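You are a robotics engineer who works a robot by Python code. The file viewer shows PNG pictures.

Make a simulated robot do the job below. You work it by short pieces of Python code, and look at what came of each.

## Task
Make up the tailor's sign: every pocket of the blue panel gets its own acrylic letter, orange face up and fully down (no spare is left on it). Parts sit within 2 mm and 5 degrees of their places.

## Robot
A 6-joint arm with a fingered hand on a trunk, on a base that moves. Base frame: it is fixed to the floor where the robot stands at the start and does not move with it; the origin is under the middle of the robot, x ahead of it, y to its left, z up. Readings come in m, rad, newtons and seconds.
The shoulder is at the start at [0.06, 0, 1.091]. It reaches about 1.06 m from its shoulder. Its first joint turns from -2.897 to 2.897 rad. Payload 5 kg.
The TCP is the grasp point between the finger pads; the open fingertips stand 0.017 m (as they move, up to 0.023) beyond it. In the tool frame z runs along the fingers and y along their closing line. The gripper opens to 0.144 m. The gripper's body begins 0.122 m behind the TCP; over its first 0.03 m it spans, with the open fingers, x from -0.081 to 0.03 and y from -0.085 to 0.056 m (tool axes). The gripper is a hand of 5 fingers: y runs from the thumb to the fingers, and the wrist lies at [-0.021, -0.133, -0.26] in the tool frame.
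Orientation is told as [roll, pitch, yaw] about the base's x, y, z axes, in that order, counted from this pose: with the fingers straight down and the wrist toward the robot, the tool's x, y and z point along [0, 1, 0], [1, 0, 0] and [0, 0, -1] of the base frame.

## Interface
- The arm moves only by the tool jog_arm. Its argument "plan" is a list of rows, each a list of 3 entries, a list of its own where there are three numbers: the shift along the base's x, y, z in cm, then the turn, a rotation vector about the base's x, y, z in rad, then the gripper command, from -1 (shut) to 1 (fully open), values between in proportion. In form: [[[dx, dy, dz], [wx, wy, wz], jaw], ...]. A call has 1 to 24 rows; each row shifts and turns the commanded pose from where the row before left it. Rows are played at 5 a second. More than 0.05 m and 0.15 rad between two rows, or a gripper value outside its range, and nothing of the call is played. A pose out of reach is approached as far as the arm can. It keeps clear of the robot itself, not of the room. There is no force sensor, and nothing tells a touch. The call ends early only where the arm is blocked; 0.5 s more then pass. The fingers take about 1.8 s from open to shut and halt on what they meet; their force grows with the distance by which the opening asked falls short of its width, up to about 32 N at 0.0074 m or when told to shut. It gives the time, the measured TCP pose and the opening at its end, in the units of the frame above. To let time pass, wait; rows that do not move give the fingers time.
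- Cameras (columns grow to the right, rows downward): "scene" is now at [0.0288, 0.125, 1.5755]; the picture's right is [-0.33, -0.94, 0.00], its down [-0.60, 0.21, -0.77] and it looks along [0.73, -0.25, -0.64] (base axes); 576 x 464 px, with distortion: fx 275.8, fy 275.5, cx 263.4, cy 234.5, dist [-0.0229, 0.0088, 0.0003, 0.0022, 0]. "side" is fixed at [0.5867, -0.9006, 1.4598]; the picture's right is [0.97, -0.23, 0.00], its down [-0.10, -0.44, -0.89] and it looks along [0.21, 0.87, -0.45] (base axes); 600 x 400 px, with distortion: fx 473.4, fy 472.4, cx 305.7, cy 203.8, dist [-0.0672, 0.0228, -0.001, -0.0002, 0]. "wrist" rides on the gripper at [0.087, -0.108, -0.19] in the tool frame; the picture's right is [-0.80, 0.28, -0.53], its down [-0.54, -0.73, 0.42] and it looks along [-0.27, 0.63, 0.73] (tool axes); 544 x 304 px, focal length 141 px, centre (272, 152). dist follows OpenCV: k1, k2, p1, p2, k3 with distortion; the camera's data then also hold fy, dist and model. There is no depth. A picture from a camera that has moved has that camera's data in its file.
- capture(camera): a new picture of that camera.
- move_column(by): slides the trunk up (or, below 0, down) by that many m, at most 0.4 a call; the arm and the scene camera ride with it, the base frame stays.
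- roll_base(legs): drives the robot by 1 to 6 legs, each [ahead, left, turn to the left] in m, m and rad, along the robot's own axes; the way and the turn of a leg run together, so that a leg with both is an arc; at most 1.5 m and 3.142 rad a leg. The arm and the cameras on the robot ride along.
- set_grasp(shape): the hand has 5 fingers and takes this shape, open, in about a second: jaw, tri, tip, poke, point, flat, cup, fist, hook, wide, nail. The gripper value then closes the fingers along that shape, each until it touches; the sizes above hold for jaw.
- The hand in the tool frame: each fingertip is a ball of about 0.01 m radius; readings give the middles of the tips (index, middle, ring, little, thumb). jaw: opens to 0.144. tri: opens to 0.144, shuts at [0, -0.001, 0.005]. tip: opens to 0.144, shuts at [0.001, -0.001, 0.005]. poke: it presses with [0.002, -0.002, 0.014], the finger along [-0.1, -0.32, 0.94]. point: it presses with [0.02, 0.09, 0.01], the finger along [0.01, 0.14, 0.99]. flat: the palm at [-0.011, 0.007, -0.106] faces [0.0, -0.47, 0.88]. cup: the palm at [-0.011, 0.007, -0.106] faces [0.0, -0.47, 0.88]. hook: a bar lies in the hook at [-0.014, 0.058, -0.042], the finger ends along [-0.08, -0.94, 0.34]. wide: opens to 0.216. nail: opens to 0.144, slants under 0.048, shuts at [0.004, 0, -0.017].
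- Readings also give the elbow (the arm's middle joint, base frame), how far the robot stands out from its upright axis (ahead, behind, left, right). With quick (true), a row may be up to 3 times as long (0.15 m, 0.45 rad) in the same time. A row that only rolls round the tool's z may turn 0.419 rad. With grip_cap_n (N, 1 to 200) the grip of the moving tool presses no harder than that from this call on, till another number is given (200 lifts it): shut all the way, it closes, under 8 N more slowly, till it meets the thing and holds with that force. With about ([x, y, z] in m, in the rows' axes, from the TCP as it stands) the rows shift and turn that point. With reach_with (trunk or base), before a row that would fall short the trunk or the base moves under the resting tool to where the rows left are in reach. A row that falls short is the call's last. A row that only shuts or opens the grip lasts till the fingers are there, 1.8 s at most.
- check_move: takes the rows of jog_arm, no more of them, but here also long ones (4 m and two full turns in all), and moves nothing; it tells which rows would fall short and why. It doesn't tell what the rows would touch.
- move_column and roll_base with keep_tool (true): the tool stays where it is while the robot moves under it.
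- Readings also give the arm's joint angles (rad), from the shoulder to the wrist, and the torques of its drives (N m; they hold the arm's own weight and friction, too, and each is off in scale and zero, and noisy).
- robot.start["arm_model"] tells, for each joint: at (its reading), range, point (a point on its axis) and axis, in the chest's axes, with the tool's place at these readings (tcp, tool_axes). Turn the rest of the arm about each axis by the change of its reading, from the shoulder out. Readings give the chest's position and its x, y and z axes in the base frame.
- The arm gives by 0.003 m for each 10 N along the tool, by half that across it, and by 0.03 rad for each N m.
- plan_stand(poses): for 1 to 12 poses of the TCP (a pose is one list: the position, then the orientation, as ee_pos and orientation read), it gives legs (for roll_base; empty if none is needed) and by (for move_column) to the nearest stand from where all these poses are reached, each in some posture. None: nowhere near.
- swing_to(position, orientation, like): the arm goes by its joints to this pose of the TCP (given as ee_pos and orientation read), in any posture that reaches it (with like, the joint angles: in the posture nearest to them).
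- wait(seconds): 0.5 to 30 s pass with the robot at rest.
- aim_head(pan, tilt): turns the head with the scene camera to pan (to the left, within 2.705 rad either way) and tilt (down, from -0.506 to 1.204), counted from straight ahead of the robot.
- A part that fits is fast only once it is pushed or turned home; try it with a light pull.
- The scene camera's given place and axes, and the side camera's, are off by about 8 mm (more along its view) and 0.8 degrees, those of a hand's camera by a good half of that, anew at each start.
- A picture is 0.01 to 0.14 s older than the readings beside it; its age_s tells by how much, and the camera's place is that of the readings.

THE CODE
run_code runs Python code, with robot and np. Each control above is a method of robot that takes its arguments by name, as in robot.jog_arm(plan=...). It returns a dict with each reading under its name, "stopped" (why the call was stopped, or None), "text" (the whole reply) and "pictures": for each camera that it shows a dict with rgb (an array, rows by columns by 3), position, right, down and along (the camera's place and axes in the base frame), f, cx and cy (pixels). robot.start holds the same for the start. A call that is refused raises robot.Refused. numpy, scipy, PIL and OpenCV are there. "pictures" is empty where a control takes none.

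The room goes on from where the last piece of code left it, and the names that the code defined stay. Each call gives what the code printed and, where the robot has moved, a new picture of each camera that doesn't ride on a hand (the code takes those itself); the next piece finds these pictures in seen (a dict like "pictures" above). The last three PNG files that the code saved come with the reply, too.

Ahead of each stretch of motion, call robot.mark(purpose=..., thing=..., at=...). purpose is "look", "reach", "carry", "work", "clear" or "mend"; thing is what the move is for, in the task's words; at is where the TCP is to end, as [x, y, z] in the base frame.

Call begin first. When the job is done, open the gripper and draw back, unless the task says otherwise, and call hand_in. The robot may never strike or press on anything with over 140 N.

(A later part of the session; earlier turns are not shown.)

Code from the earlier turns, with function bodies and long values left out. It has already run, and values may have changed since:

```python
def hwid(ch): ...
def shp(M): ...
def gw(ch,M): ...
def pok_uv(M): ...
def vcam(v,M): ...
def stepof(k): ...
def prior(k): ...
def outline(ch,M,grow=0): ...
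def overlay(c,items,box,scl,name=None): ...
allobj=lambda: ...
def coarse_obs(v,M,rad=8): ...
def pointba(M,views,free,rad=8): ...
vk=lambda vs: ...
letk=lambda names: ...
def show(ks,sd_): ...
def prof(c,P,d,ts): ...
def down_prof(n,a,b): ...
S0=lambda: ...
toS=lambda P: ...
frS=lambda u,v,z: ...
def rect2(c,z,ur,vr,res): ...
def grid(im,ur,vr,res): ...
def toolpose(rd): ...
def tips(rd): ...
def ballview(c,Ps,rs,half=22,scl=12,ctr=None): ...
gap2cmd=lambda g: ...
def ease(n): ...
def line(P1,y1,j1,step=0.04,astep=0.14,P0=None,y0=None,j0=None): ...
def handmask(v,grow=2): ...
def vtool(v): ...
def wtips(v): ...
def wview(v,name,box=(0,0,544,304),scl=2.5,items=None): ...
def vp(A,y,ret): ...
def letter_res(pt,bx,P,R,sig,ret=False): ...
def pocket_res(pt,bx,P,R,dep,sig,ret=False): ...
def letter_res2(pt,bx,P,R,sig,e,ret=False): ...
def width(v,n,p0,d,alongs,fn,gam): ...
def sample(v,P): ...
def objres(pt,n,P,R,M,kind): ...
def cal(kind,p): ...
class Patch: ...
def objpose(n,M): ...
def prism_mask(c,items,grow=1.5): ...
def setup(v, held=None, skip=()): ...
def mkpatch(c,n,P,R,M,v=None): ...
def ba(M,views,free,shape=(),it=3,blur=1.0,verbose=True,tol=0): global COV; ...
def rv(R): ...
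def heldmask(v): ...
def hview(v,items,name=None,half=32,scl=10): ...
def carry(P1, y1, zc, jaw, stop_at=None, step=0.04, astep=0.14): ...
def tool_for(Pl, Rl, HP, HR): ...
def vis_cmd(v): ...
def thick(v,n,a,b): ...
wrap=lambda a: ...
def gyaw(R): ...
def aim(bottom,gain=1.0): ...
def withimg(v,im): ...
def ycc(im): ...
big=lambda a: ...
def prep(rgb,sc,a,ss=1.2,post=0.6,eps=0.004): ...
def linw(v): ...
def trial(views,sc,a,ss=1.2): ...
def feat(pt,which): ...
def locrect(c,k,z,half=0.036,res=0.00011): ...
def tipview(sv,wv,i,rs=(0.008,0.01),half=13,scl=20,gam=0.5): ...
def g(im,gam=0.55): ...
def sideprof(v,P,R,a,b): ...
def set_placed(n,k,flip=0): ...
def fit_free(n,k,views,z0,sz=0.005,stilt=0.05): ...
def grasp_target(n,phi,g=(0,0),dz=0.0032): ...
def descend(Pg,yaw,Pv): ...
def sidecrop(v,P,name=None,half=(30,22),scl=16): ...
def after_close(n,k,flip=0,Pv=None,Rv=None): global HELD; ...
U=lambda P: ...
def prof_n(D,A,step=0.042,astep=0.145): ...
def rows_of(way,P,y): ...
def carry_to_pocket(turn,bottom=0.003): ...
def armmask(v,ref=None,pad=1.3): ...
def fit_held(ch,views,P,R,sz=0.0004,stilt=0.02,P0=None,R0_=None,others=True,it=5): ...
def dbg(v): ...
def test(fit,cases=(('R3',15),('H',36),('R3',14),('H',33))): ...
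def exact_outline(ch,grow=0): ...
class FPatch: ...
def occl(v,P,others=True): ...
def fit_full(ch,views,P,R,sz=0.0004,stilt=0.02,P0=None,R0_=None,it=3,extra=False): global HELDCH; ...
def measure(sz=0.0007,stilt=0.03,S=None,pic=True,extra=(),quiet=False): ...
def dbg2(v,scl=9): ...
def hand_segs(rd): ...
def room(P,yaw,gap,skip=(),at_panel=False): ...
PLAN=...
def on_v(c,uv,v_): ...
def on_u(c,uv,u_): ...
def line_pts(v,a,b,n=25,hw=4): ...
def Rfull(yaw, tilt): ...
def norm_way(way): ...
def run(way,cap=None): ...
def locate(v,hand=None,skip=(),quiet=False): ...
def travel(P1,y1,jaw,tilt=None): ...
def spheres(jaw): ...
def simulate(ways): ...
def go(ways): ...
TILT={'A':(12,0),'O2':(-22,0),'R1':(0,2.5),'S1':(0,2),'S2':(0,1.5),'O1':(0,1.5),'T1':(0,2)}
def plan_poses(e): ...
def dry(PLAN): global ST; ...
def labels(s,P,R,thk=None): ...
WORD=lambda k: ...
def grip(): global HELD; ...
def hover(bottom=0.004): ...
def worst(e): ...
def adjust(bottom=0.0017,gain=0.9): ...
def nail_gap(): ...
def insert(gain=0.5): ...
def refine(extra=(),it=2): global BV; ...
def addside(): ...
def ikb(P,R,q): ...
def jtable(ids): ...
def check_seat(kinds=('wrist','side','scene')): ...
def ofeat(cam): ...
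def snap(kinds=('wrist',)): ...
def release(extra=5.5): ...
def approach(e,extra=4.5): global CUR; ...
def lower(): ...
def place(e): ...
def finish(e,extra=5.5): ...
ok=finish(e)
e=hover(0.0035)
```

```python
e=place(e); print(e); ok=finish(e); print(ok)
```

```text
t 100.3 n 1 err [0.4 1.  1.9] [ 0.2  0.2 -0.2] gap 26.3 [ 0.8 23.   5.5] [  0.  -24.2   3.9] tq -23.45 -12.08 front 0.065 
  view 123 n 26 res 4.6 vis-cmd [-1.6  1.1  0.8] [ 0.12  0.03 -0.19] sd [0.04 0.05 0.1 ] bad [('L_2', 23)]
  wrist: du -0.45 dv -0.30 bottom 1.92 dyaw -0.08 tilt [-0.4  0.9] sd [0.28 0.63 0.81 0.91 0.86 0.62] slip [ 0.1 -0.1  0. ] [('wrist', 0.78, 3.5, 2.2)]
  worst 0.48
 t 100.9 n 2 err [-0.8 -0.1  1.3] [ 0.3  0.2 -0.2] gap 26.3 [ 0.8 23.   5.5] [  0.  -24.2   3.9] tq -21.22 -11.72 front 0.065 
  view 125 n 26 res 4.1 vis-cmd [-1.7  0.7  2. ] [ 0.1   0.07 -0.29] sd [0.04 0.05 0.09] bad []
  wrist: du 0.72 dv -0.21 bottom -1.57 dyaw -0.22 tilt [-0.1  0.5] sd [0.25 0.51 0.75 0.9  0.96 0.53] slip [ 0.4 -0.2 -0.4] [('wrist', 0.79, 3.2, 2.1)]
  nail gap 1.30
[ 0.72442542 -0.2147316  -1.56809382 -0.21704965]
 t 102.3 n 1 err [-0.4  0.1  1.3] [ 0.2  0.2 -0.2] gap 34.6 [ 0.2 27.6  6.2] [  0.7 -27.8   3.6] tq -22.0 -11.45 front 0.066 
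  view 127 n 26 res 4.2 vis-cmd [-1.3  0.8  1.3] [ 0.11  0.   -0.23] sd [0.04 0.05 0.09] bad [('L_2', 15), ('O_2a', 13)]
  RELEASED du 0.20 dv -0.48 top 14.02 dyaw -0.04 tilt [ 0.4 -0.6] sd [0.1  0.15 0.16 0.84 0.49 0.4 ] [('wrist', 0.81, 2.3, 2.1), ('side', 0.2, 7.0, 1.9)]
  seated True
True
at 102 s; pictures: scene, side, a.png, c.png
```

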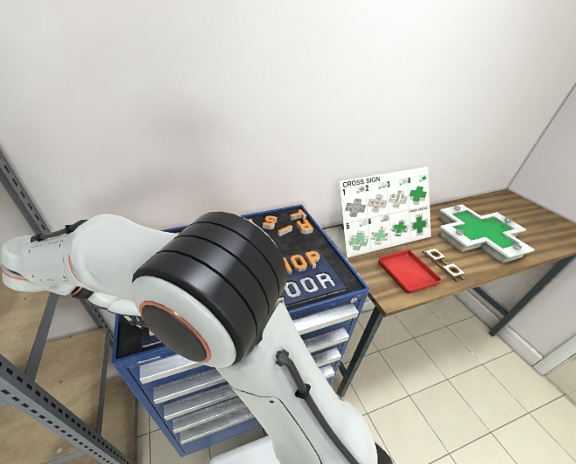

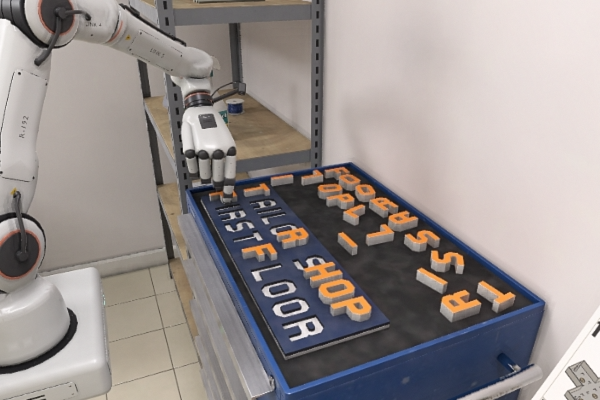

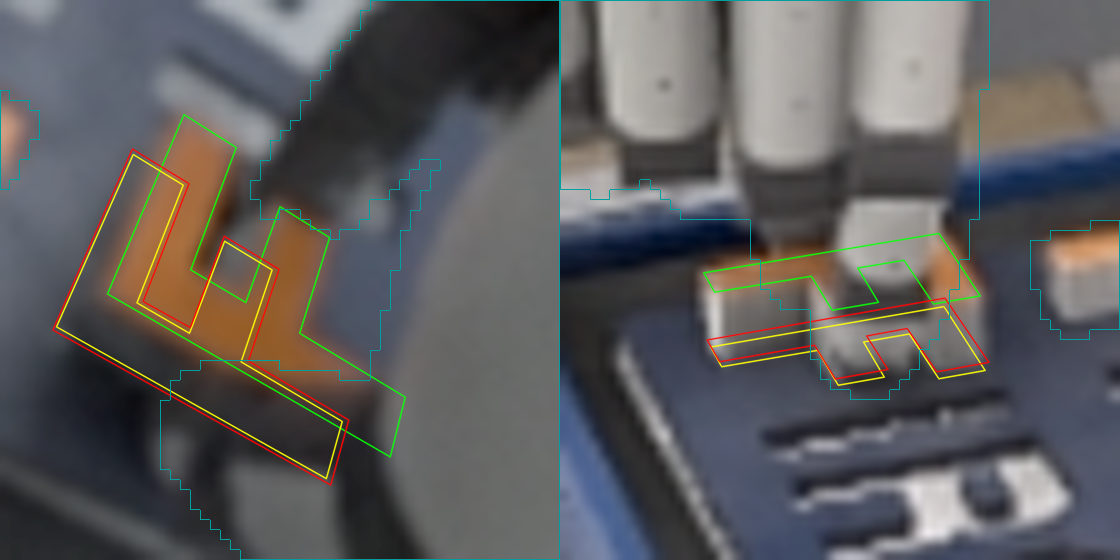

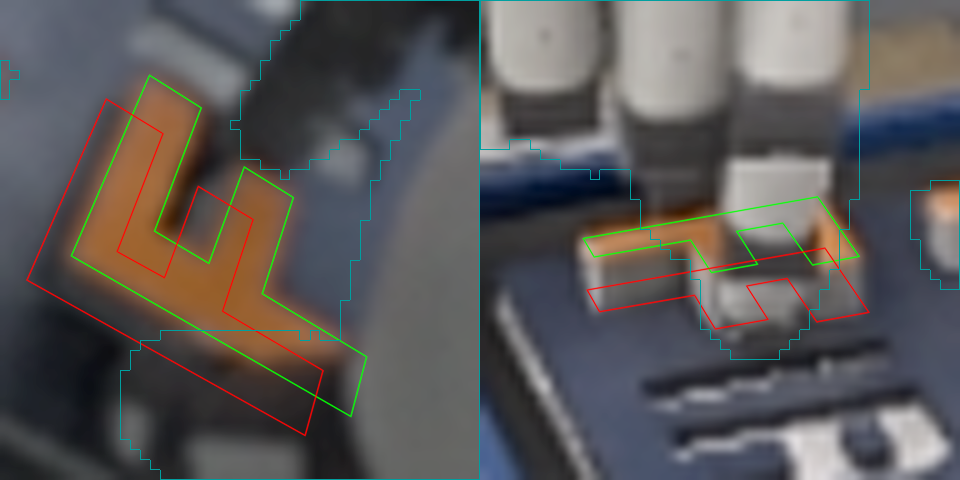

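```python
print(PLAN[5]); approach(PLAN[5])
```

```text
('O3', 'O_1a', 0, (0, 0), 56, 0, -12)
O3 -> O_1a room [(42.5, 'P1'), (9.7, 'O1')]
  sim {'err': 0.0, 'smin': 0.084, 'dq': 0.13, 'vmax': 0.281, 'umin': -0.434}
 t 106.1 n 18 err [0.2 1.  0.3] [-0.2  0.  -0.3] gap 59.3 [-0.3 40.   5.7] [  0.  -40.5   3.8] tq -27.69 -16.26 front 0.283 
  view 129 n 7 res 3.2 vis-cmd [-0.5 -0.6  1.3] [-0.24 -0.19 -0.36] sd [0.07 0.04 0.1 ] bad []
  letter vs model [-0.04  0.3   0.01] -0.03 [('wrist', 0.83, 3.6, 2.1)]
  sim {'err': 0.0, 'smin': 0.08, 'dq': 0.03, 'vmax': 0.2805, 'umin': -0.315}
 t 107.0 n 3 err [ 0.7 -1.   1. ] [-0.2  0.1 -0.3] gap 59.3 [-0.3 40.   5.7] [  0.  -40.5   3.8] tq -28.64 -16.05 front 0.283 
  view 130 n 7 res 2.7 vis-cmd [-0.4 -1.1  1.2] [-0.29 -0.03 -0.38] sd [0.05 0.03 0.08] bad []
  to target (tool axes) [ 0.5 -0.3  0.5]
at 107 s; pictures: scene, side
```

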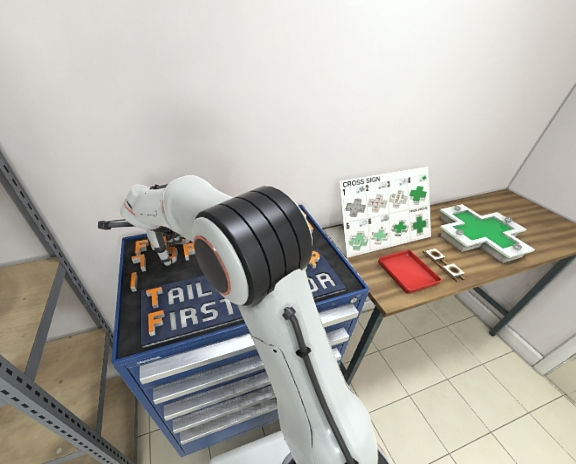

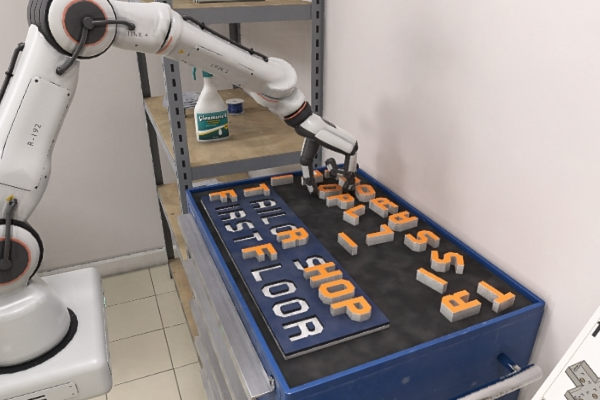

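```python
grip(); e=hover(0.0035); print(e)
```

```text
t 108.1 n 1 err [ 0.5 -0.6  1.3] [-0.2  0.  -0.3] gap 51.3 [ 0.6 36.1  6. ] [ -0.1 -36.7   3.6] tq -27.55 -16.15 front 0.280 
  view 132 n 6 res 2.5 vis-cmd [-0.3 -1.3  0.8] [-0.28 -0.14 -0.38] sd [0.05 0.04 0.09] bad []
  moved (tool axes) [0.58 1.08 0.14] [-0.15  0.12 -0.04] [('wrist', 0.86, 2.3, 1.9), ('side', 0.78, 6.4, 4.1)]
  in hand [1.2  0.64 3.96]
  room at pocket [(24.6, 'R3'), (24.7, 'R3')]
  sim {'err': 0.0, 'smin': 0.045, 'dq': 0.13, 'vmax': 0.2785, 'umin': -0.315}
 t 112.3 n 14 err [-1.6 -0.6 -0. ] [-0.2  0.2  0.1] gap 50.0 [ 0.6 36.1  6. ] [ -0.1 -36.7   3.6] tq -13.82 -16.02 front 0.108 
  view 134 n 26 res 5.3 vis-cmd [-1.4 -1.1  0.6] [-0.02  0.11  0.02] sd [0.02 0.03 0.03] bad [('S_2', 14)]
  wrist: du 0.69 dv -0.88 bottom 3.58 dyaw 0.02 tilt [-1.   0.4] sd [0.29 0.17 0.48 0.76 0.56 0.52] slip [ 0.1 -0.2 -0. ] [('wrist', 0.81, 2.8, 2.2)]
  both : du 0.96 dv -0.46 bottom 3.12 dyaw 0.45 tilt [-0.6  0.1] sd [0.14 0.1  0.12 0.44 0.38 0.45] slip [ 0.3  0.1 -0.5] [('wrist', 0.81, 2.7, 2.2), ('side', 0.84, 5.2, 3.5)]
[ 0.95517525 -0.46424208  3.121827    0.45447484]
at 112 s; pictures: scene, side, b.png, a.png
```

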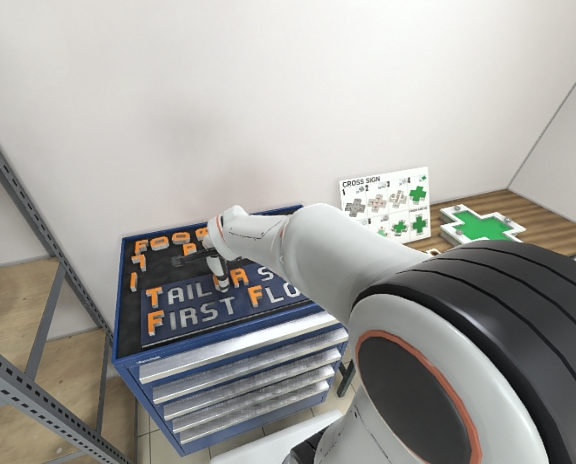

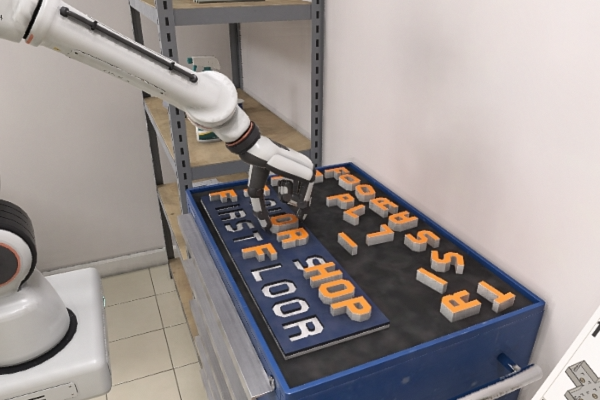

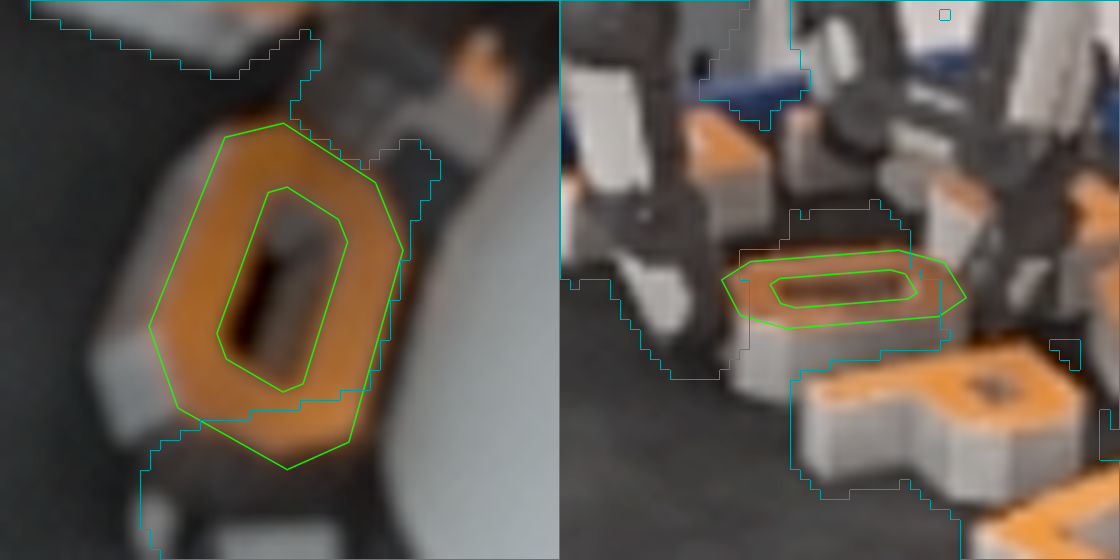

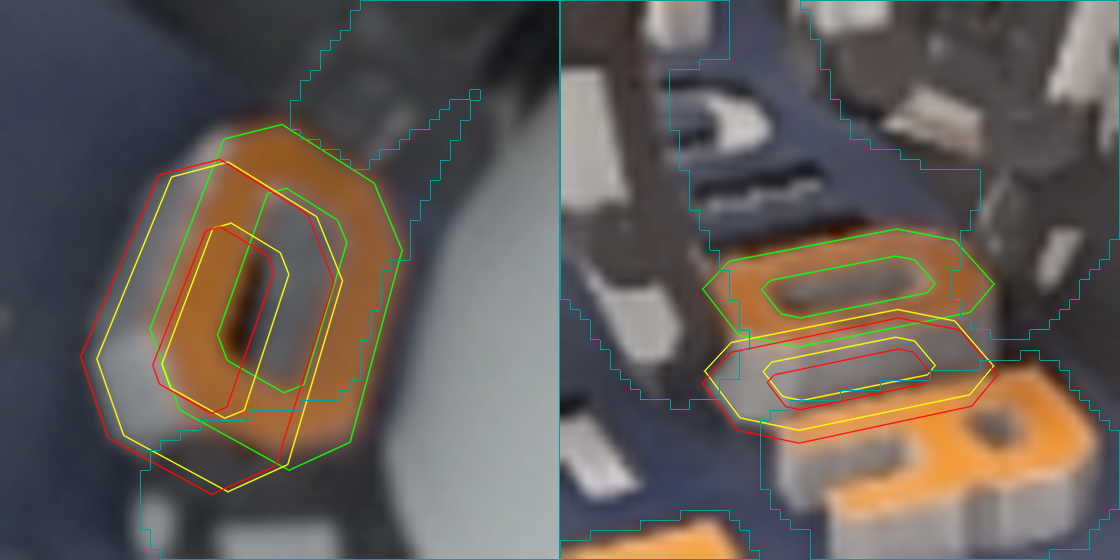

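```python
e=place(e); print(e); ok=finish(e); print(ok)
```

```text
t 112.8 n 1 err [-1.7 -1.8  0.3] [-0.1  0.2  0. ] gap 50.0 [ 0.6 36.1  6. ] [ -0.1 -36.7   3.6] tq -13.92 -15.72 front 0.108 
  view 136 n 26 res 5.8 vis-cmd [-1.9 -0.7  0.5] [-0.02  0.14 -0.08] sd [0.02 0.03 0.03] bad [('S_2', 14), ('T_2', 13)]
  wrist: du -0.48 dv -0.50 bottom 1.47 dyaw -0.24 tilt [-0.9  0.1] sd [0.39 0.18 0.6  0.72 0.67 0.46] slip [ 0.3  0.2 -0.6] [('wrist', 0.84, 2.2, 2.1)]
  both : du -0.38 dv -0.39 bottom 1.34 dyaw -0.28 tilt [-0.8  0. ] sd [0.14 0.09 0.1  0.38 0.33 0.39] slip [ 0.3  0.2 -0.7] [('wrist', 0.85, 2.2, 2.1), ('side', 0.83, 4.9, 3.1)]
  worst 0.52
 t 113.6 n 2 err [-1.3  0.2  1.8] [-0.2  0.2 -0.2] gap 50.0 [ 0.6 36.1  6. ] [ -0.1 -36.7   3.6] tq -14.1 -15.51 front 0.109 
  view 138 n 26 res 5.5 vis-cmd [-1.4 -1.2  1. ] [-0.06  0.21 -0.3 ] sd [0.02 0.03 0.03] bad [('S_2', 15), ('T_2', 13)]
  wrist: du 0.33 dv 0.20 bottom -2.06 dyaw -0.27 tilt [-0.7  0.2] sd [0.36 0.19 0.61 0.8  0.53 0.47] slip [ 0.2 -0.  -0.3] [('wrist', 0.85, 2.1, 2.2)]
  both : du 0.63 dv 0.28 bottom -2.36 dyaw -0.10 tilt [-0.5 -0.3] sd [0.13 0.09 0.1  0.38 0.37 0.45] slip [ 0.3 -0.  -0.6] [('wrist', 0.85, 2.1, 2.2), ('side', 0.85, 4.6, 3.0)]
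  nail gap 1.23
[ 0.62816506  0.27840044 -2.35924457 -0.09589233]
 t 114.8 n 1 err [-1.4  0.2  1.7] [-0.2  0.2 -0.2] gap 60.3 [-0.5 41.9  6.8] [  0.6 -43.4   4.3] tq -13.56 -15.55 front 0.112 
  view 140 n 26 res 5.9 vis-cmd [-1.7 -1.3  0.7] [-0.06  0.12 -0.29] sd [0.02 0.03 0.03] bad [('S_2', 15), ('T_2', 15)]
  RELEASED du 0.55 dv -0.22 top 14.10 dyaw 0.24 tilt [-0.1 -0.3] sd [0.11 0.07 0.09 0.41 0.3  0.37] [('wrist', 0.9, 1.9, 1.8), ('side', 0.99, 3.9, 3.1)]
  seated True
True
at 115 s; pictures: scene, side, a.png, c.png
```

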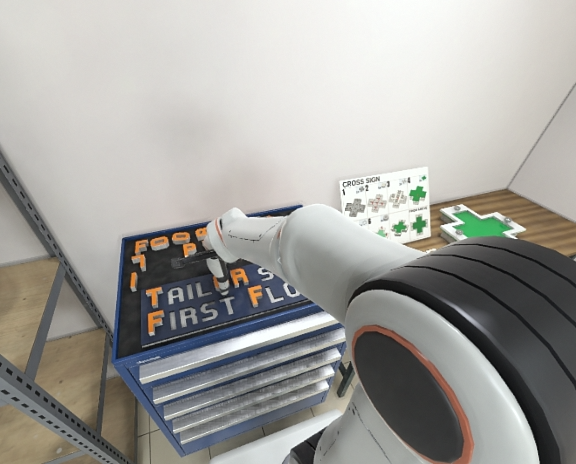

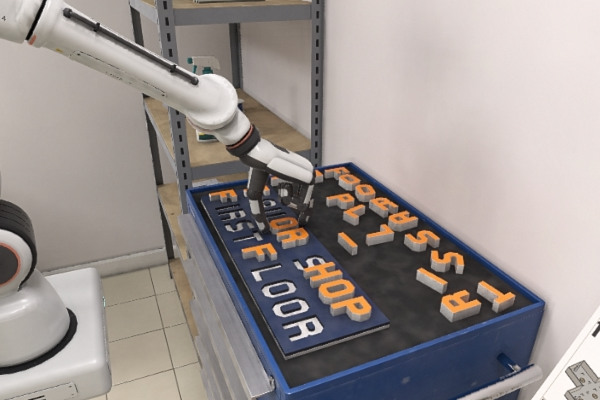

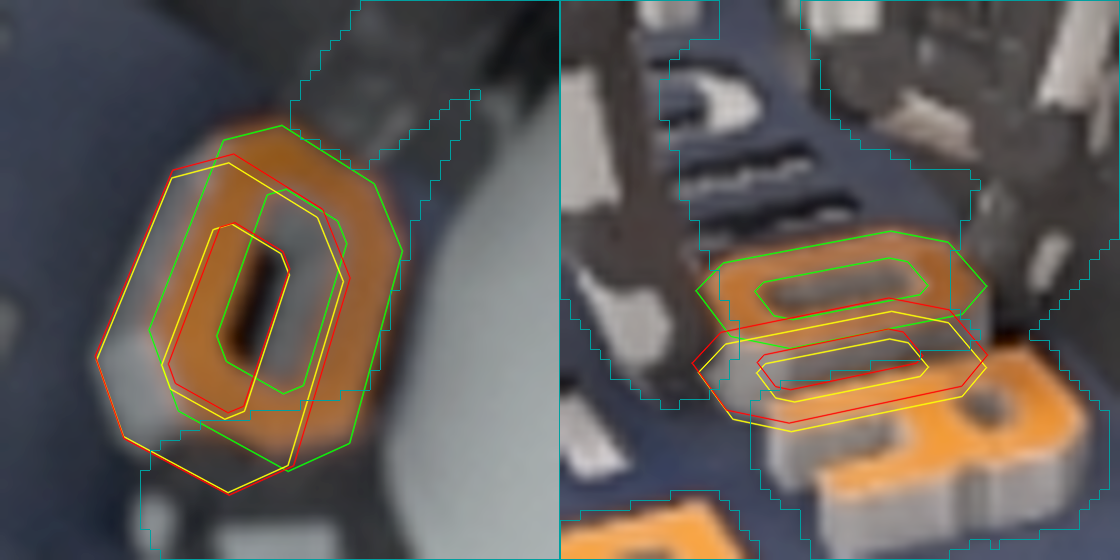

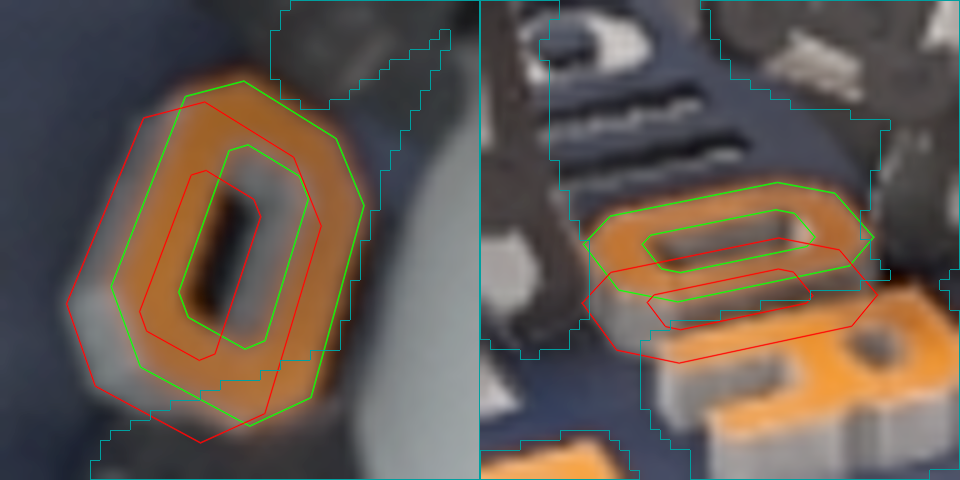

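```python
print(PLAN[6]); approach(PLAN[6])
```

```text
('L2', 'L_2', 0, (-12, 0), 56, 0, 16)
L2 -> L_2 room [(51.9, 'P1'), (2.8, 'R1')]
  sim {'err': 0.0, 'smin': 0.047, 'dq': 0.18, 'vmax': 0.2765, 'umin': -0.16}
 t 118.1 n 12 err [-1.1  0.4 -0.6] [-0.1  0.1 -0.1] gap 58.8 [-0.1 41.9  5.7] [  0.1 -41.4   4.5] tq -26.61 -16.28 front 0.280 
  view 142 n 16 res 4.0 vis-cmd [-0.4 -0.4 -0.2] [-0.12  0.09 -0.22] sd [0.05 0.04 0.04] bad []
  letter vs model [0.01 0.24 0.01] 0.04 [('wrist', 0.63, 3.5, 1.9)]
  sim {'err': 0.0, 'smin': 0.064, 'dq': 0.03, 'vmax': 0.2759, 'umin': -0.136}
 t 119.2 n 3 err [-0.  -0.2 -1.1] [-0.1  0.1 -0.1] gap 58.8 [-0.1 41.9  5.7] [  0.1 -41.4   4.5] tq -27.04 -16.04 front 0.278 
  view 143 n 16 res 3.8 vis-cmd [-0.6 -0.8 -0.1] [-0.15  0.11 -0.22] sd [0.03 0.03 0.03] bad []
  to target (tool axes) [ 0.4  0.1 -0.2]
at 119 s; pictures: scene, side
```

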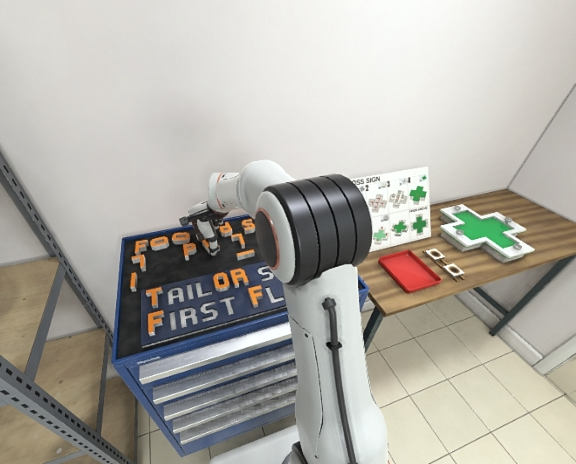

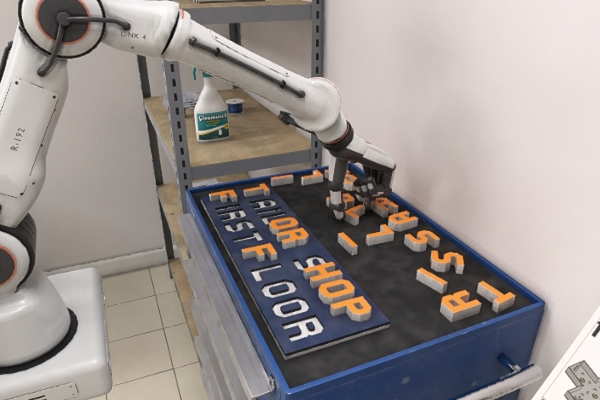

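```python
grip(); e=hover(0.0035); print(e)
```

```text
t 120.3 n 1 err [-0.  -0.2 -0.9] [-0.1  0.1 -0.1] gap 49.2 [-0.2 34.8  5.9] [ -0.4 -37.2   3.4] tq -26.4 -16.05 front 0.275 
  view 145 n 15 res 3.9 vis-cmd [-1.  -0.9 -0.2] [-0.12  0.07 -0.22] sd [0.03 0.03 0.03] bad []
  moved (tool axes) [ 0.54 -0.31 -0.13] [ 0.25  0.45 -0.07] [('wrist', 0.63, 2.2, 1.8), ('side', 0.62, 5.8, 1.7)]
  in hand [-11.27   0.28   3.24]
  room at pocket [(33.5, 'F3'), (15.0, 'F3')]
  sim {'err': 0.0, 'smin': 0.046, 'dq': 0.11, 'vmax': 0.2759, 'umin': -0.136}
 t 124.6 n 16 err [-0.6  0.6  1.3] [-0.1  0.1 -0.1] gap 49.0 [-0.2 34.8  5.9] [ -0.4 -37.2   3.4] tq -8.25 -16.22 front 0.027 
  view 147 n 24 res 4.1 vis-cmd [-2.2 -0.3  1.4] [-0.12  0.08 -0.16] sd [0.06 0.04 0.07] bad []
  wrist: du -0.11 dv -1.48 bottom 4.53 dyaw 0.25 tilt [-0.7  0.3] sd [0.57 0.24 0.68 1.28 1.02 0.59] slip [ 0.2 -0.3  0.2] [('wrist', 0.62, 2.6, 1.8)]
  both : du -0.10 dv -1.21 bottom 3.94 dyaw 0.11 tilt [-0.6  0.7] sd [0.2  0.13 0.3  0.81 0.72 0.44] slip [ 0.4 -0.  -0.4] [('wrist', 0.61, 2.7, 1.8), ('side', 0.36, 8.8, 1.9)]
[-0.09815144 -1.20796809  3.94318918  0.10801459]
at 125 s; pictures: scene, side, b.png, a.png
```

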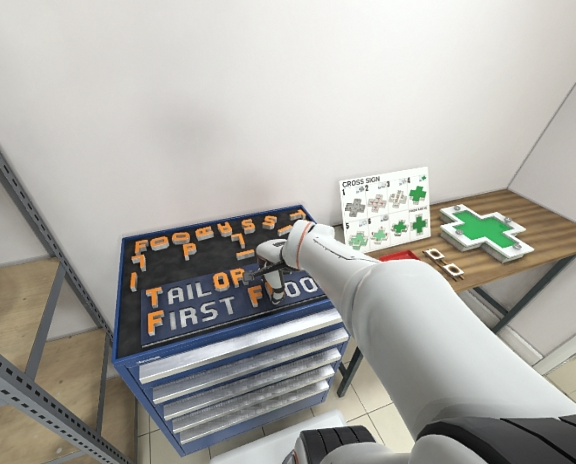

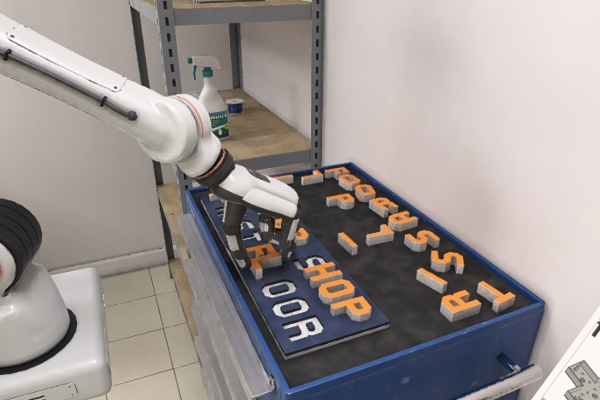

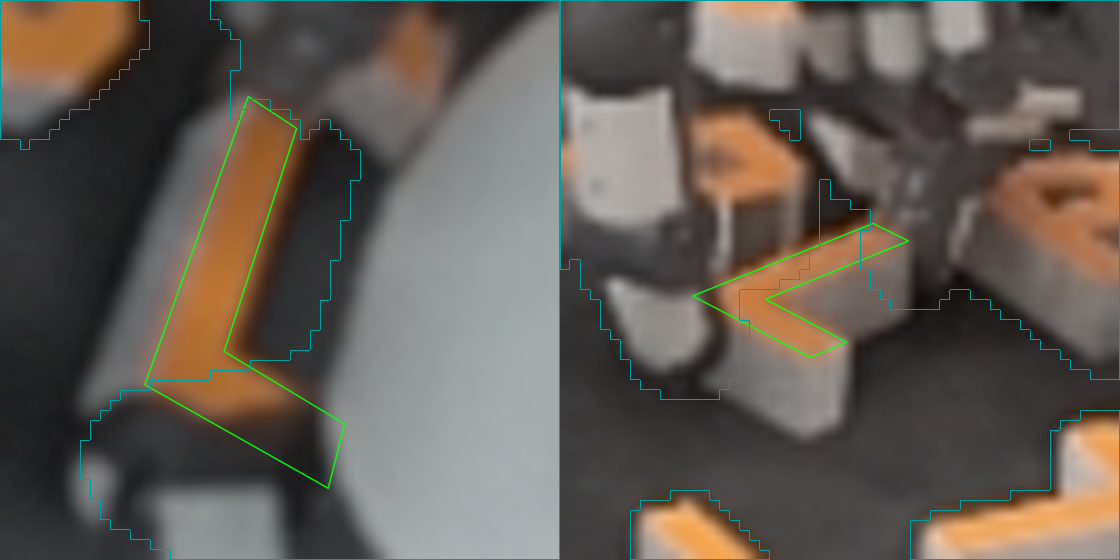

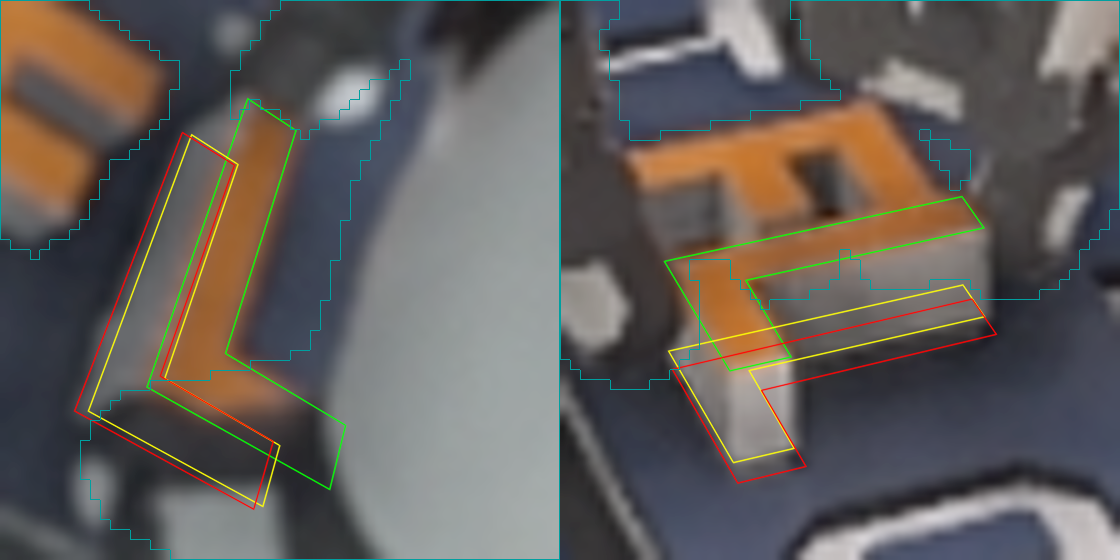

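```python
e=place(e); print(e); ok=finish(e); print(ok)
```

```text
t 125.2 n 1 err [-0.2  1.4  2.2] [-0.2 -0.  -0. ] gap 49.0 [-0.2 34.8  5.9] [ -0.4 -37.2   3.4] tq -8.18 -15.68 front 0.028 
  view 149 n 24 res 4.4 vis-cmd [-1.8 -0.1  1.3] [-0.16  0.08 -0.06] sd [0.06 0.04 0.08] bad []
  wrist: du -0.03 dv 0.18 bottom 1.91 dyaw 0.17 tilt [-0.7  0.3] sd [0.63 0.29 0.87 1.21 0.94 0.54] slip [ 0.3 -0.1 -0.1] [('wrist', 0.61, 2.3, 1.5)]
  both : du -0.07 dv 0.17 bottom 1.69 dyaw 0.16 tilt [-0.5  0.7] sd [0.16 0.12 0.24 0.61 0.62 0.38] slip [ 0.4 -0.1 -0.4] [('wrist', 0.62, 2.3, 1.5), ('side', 0.4, 8.4, 1.4)]
  worst 0.22
 t 125.8 n 2 err [-1.4  0.3  2.9] [-0.2 -0.  -0. ] gap 48.5 [-0.2 34.8  5.9] [ -0.3 -38.2   4. ] tq -7.7 -14.52 front 0.029 
  view 151 n 24 res 4.5 vis-cmd [-1.4 -0.6  2.8] [-0.16  0.08 -0.06] sd [0.06 0.03 0.07] bad []
  wrist: du 0.73 dv 0.56 bottom -1.00 dyaw -0.05 tilt [-0.9  0.1] sd [0.68 0.36 1.08 1.05 1.03 0.57] slip [ 0.5 -0.  -0.4] [('wrist', 0.63, 2.3, 1.8)]
  both : du 0.47 dv 0.38 bottom -0.80 dyaw -0.04 tilt [-0.8  0.4] sd [0.19 0.12 0.25 0.58 0.6  0.41] slip [ 0.4 -0.2 -0.2] [('wrist', 0.63, 2.3, 1.8), ('side', 0.46, 7.2, 2.1)]
  nail gap 1.64
[ 0.47043887  0.37976517 -0.79754432 -0.03685205]
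 t 127.3 n 1 err [-0.2 -0.5  2. ] [-0.1  0.1 -0. ] gap 63.1 [ 0.5 42.5  6.3] [ -0.4 -42.5   4.5] tq -7.5 -15.02 front 0.034 
  view 153 n 24 res 4.4 vis-cmd [-1.4 -1.   1.7] [-0.09 -0.07 -0.06] sd [0.06 0.04 0.07] bad []
  RELEASED du 0.51 dv -0.47 top 14.11 dyaw -0.27 tilt [-0.1  0.1] sd [0.1  0.09 0.16 0.34 0.35 0.23] [('wrist', 0.66, 2.7, 1.6), ('side', 0.71, 4.5, 2.0)]
  seated True
True
at 127 s; pictures: scene, side, a.png, c.png
```

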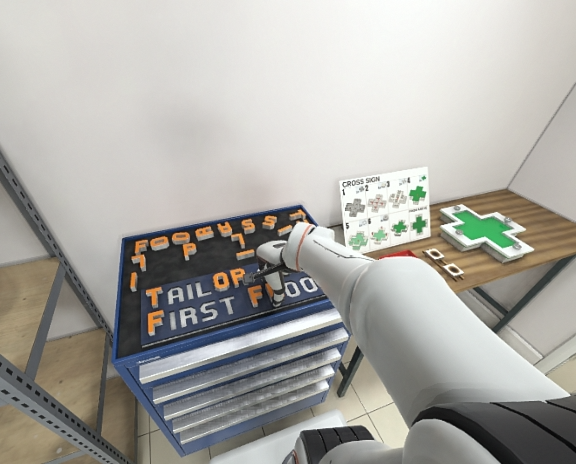

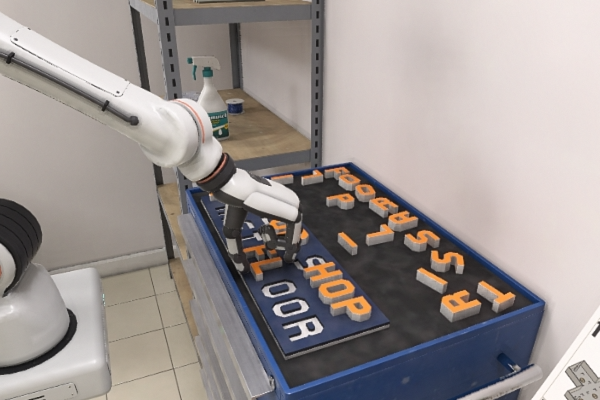

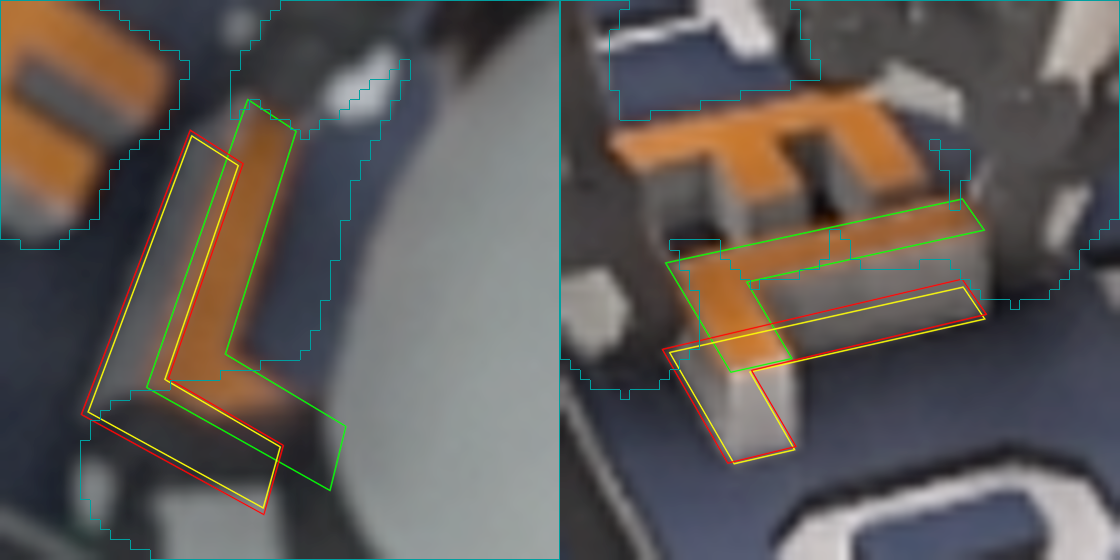

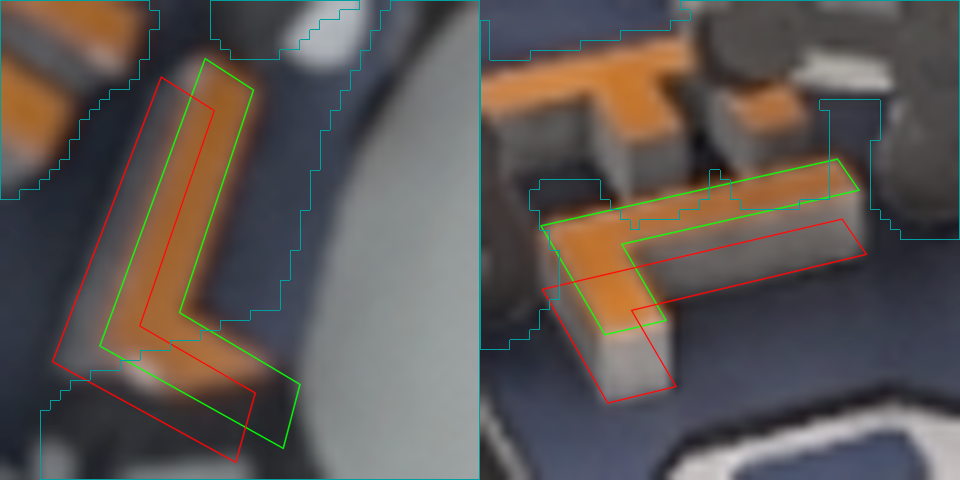

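```python
refine([114,116,127,129,140,142,153,addside()]); print(PLAN[7], TILT)
```

```text
px 709.98±0.20; py -126.85±0.22; pth 174.10±0.73; zp 970.16±2.12; zt 976.88±2.12; zq 984.37±2.12; g 14.02±0.01; sp 27.92±0.04; rp 80.12±0.02; grow 0.64±0.01; dep 5.85±0.03; wrist.0 0.29±1.15; wrist.1 3.78±0.92; wrist.2 -0.83±1.56; wrist.3 -1.07±0.55; wrist.4 -1.98±0.50; wrist.5 -1.27±0.66
R_1 [-0.13 -0.39] 0.28; H_1 [-0.57  0.13] 0.08; T_1 [-0.45 -0.7 ] -0.01; P_1 [ 0.04 -0.19] -1.14; O_1b [-0.56  0.05] -0.34; F_2b [-0.16 -0.39] -0.39; F_2a [ 0.22 -0.35] -0.04; O_1a [ 0.46 -0.23] -0.06; L_2 [ 0.56 -0.19] -0.47; 
('S1', 'S_1', 0, (2, 0), 56, 0, 0) {'A': (12, 0), 'O2': (-22, 0), 'R1': (0, 2.5), 'S1': (0, 2), 'S2': (0, 1.5), 'O1': (0, 1.5), 'T1': (0, 2)}
at 127 s; pictures: none, as the robot has not moved
```

```python
approach(PLAN[7])
```

```text
S1 -> S_1 room [(27.2, 'L3'), (15.9, 'rim')]
  sim {'err': 0.0, 'smin': 0.047, 'dq': 0.13, 'vmax': 0.3442, 'umin': -0.039}
 t 131.6 n 16 err [ 0.7 -0.5  0.8] [-0.   0.1 -0.3] gap 60.7 [-0.2 41.8  5.6] [ -0.4 -42.5   4.5] tq -29.55 -16.44 front 0.348 
  view 156 n 11 res 3.4 vis-cmd [-0.7 -0.7  0.8] [-0.02  0.24 -0.13] sd [0.04 0.03 0.05] bad []
  letter vs model [-0.05  0.36 -0.  ] 0.27 [('wrist', 0.89, 2.7, 2.4)]
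  sim {'err': 0.0, 'smin': 0.066, 'dq': 0.03, 'vmax': 0.3438, 'umin': -0.01}
 t 132.6 n 3 err [ 0.4 -0.3  2.1] [-0.   0.2 -0.2] gap 60.7 [-0.2 41.8  5.6] [ -0.4 -42.5   4.5] tq -30.06 -16.96 front 0.348 
  view 157 n 11 res 3.4 vis-cmd [-0.7 -0.7  0.8] [-0.    0.2  -0.13] sd [0.03 0.02 0.04] bad []
  to target (tool axes) [ 0.1 -0.1  0.3]
at 133 s; pictures: scene, side
```

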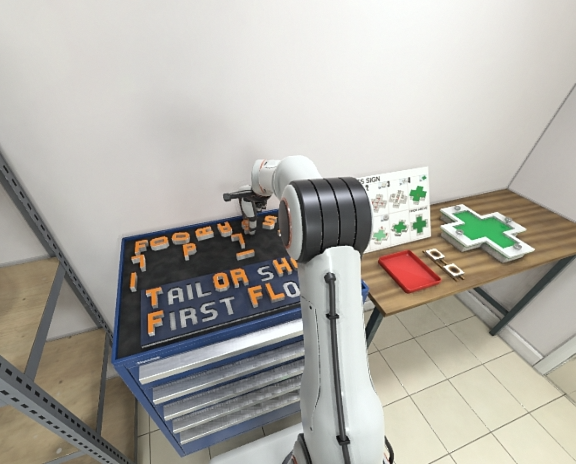

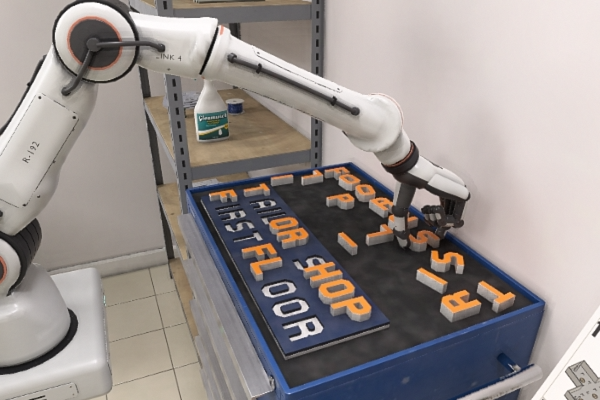

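```python
grip(); e=hover(0.0035); print(e)
```

```text
t 133.7 n 1 err [ 0.2 -1.   0.6] [-0.   0.2 -0.2] gap 51.9 [ 0.2 35.5  4.8] [  0.  -36.6   4.1] tq -30.16 -16.78 front 0.345 
  view 159 n 10 res 3.4 vis-cmd [-0.7 -1.2  0.7] [-0.02  0.19 -0.14] sd [0.03 0.02 0.05] bad []
  moved (tool axes) [ 0.71  1.15 -0.06] [-0.23  0.31  0.21] [('wrist', 0.89, 2.6, 2.1), ('side', 0.68, 5.1, 2.5)]
  in hand [3.16 1.29 3.81]
  room at pocket [(4.1, 'L2'), (22.1, 'H')]
  sim {'err': 0.0, 'smin': 0.043, 'dq': 0.13, 'vmax': 0.3418, 'umin': -0.023}
 t 138.0 n 15 err [-0.5 -0.4  1. ] [ 0.2  0.1 -0.2] gap 51.9 [-0.2 37.5  6.2] [  0.  -36.6   4.1] tq -13.78 -16.12 front 0.108 
  view 161 n 25 res 4.4 vis-cmd [-1.6 -0.8  1. ] [ 0.19  0.2  -0.2 ] sd [0.03 0.02 0.04] bad []
  wrist: du 0.58 dv -0.43 bottom 4.16 dyaw 0.59 tilt [-0.1 -0.2] sd [0.41 0.22 0.6  0.66 0.54 0.37] slip [0.2 0.1 0.2] [('wrist', 0.87, 2.7, 2.4)]
  both : du 0.86 dv -0.10 bottom 3.65 dyaw 0.40 tilt [-0.  -0.5] sd [0.1  0.11 0.12 0.39 0.36 0.34] slip [ 0.3  0.4 -0.3] [('wrist', 0.87, 2.7, 2.4), ('side', 0.83, 4.6, 2.9)]
[ 0.8569658  -0.09887091  3.65076032  0.39650779]
at 138 s; pictures: scene, side, b.png, a.png
```

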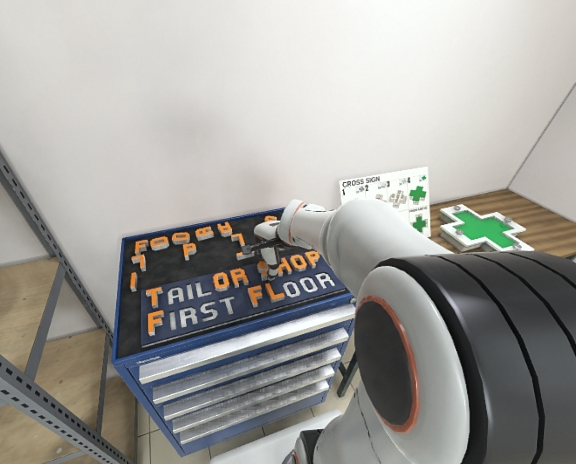

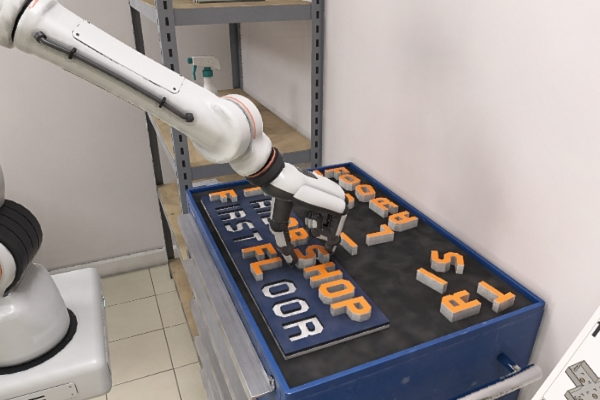

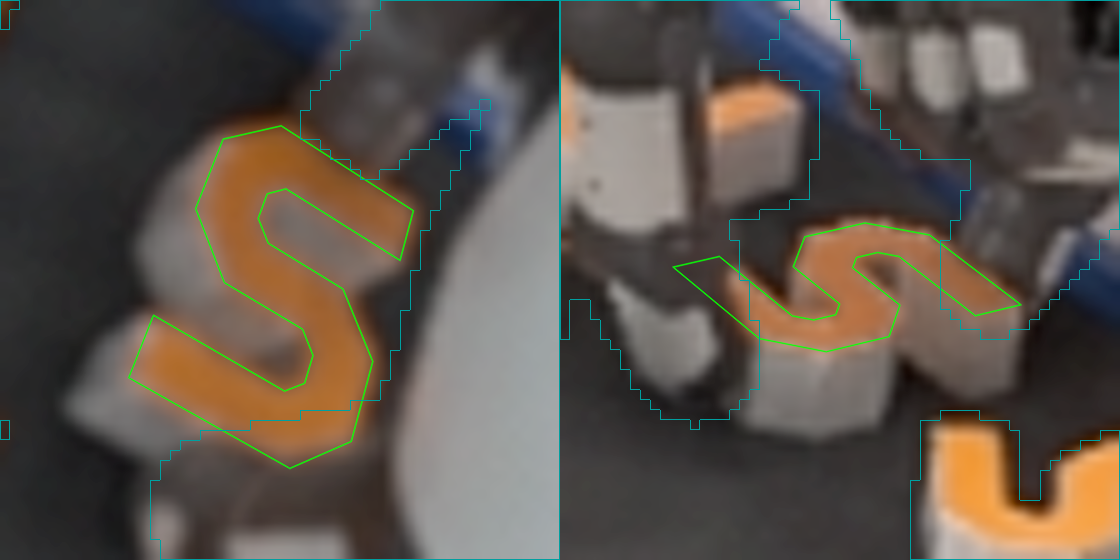

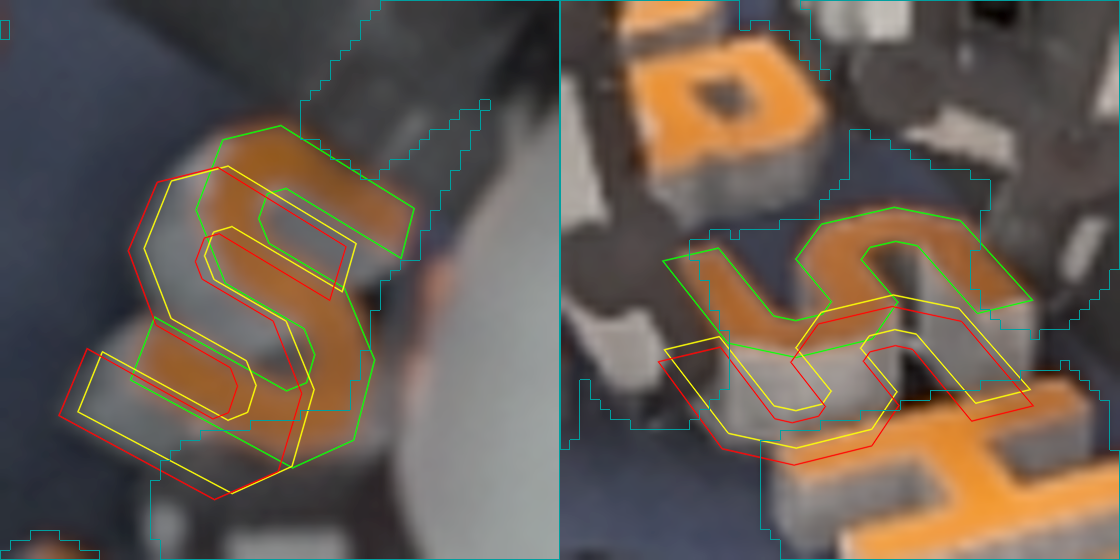

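```python
e=place(e); print(e); ok=finish(e,extra=5.0); print(ok)
```

```text
t 138.5 n 1 err [-0.3  0.2  1.1] [0.2 0.1 0.2] gap 51.9 [-0.2 37.5  6.2] [  0.  -36.6   4.1] tq -13.83 -15.67 front 0.108 
  view 163 n 25 res 4.4 vis-cmd [-1.5 -0.9  1.2] [0.18 0.2  0.16] sd [0.03 0.02 0.04] bad []
  wrist: du -0.11 dv -0.45 bottom 2.55 dyaw 0.34 tilt [-0.2 -0.4] sd [0.41 0.21 0.62 0.71 0.54 0.4 ] slip [ 0.1 -0.   0.3] [('wrist', 0.88, 2.7, 2.3)]
  both : du 0.08 dv -0.09 bottom 2.12 dyaw 0.22 tilt [-0.1 -0.5] sd [0.1  0.11 0.13 0.38 0.36 0.32] slip [ 0.2  0.3 -0.2] [('wrist', 0.88, 2.7, 2.2), ('side', 0.83, 4.4, 3.1)]
  worst 0.19
 t 139.2 n 2 err [-0.  -0.6  2.5] [0.2 0.1 0.1] gap 51.9 [-0.2 37.5  6.2] [  0.  -36.6   4.1] tq -12.45 -15.39 front 0.108 
  view 165 n 25 res 4.9 vis-cmd [-2.  -1.6  1.8] [0.24 0.26 0.13] sd [0.03 0.02 0.04] bad []
  wrist: du 0.43 dv -0.88 bottom -1.13 dyaw 0.17 tilt [-0.3 -0.2] sd [0.29 0.17 0.44 0.59 0.47 0.4 ] slip [0.1 0.1 0.1] [('wrist', 0.88, 2.4, 2.2)]
  both : du 0.52 dv -0.59 bottom -1.37 dyaw 0.10 tilt [ 0.1 -0.4] sd [0.09 0.11 0.12 0.39 0.35 0.3 ] slip [ 0.2  0.3 -0.1] [('wrist', 0.89, 2.4, 2.1), ('side', 0.84, 3.6, 2.7)]
  nail gap 0.66
[ 0.52340649 -0.59243477 -1.36923827  0.10296895]
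 t 140.3 n 1 err [ 0.2 -0.6  2.3] [0.1 0.3 0.1] gap 59.2 [ 0.2 40.6  5.6] [  0.2 -41.2   3.7] tq -13.57 -14.26 front 0.110 
  view 167 n 25 res 4.5 vis-cmd [-1.5 -1.1  1.7] [0.2  0.31 0.15] sd [0.03 0.02 0.04] bad []
  RELEASED du 0.15 dv 0.58 top 14.06 dyaw 0.16 tilt [ 0.3 -0.5] sd [0.09 0.11 0.12 0.38 0.31 0.33] [('wrist', 0.92, 2.7, 1.9), ('side', 0.94, 4.3, 2.7)]
  seated True
True
at 140 s; pictures: scene, side, a.png, c.png
```

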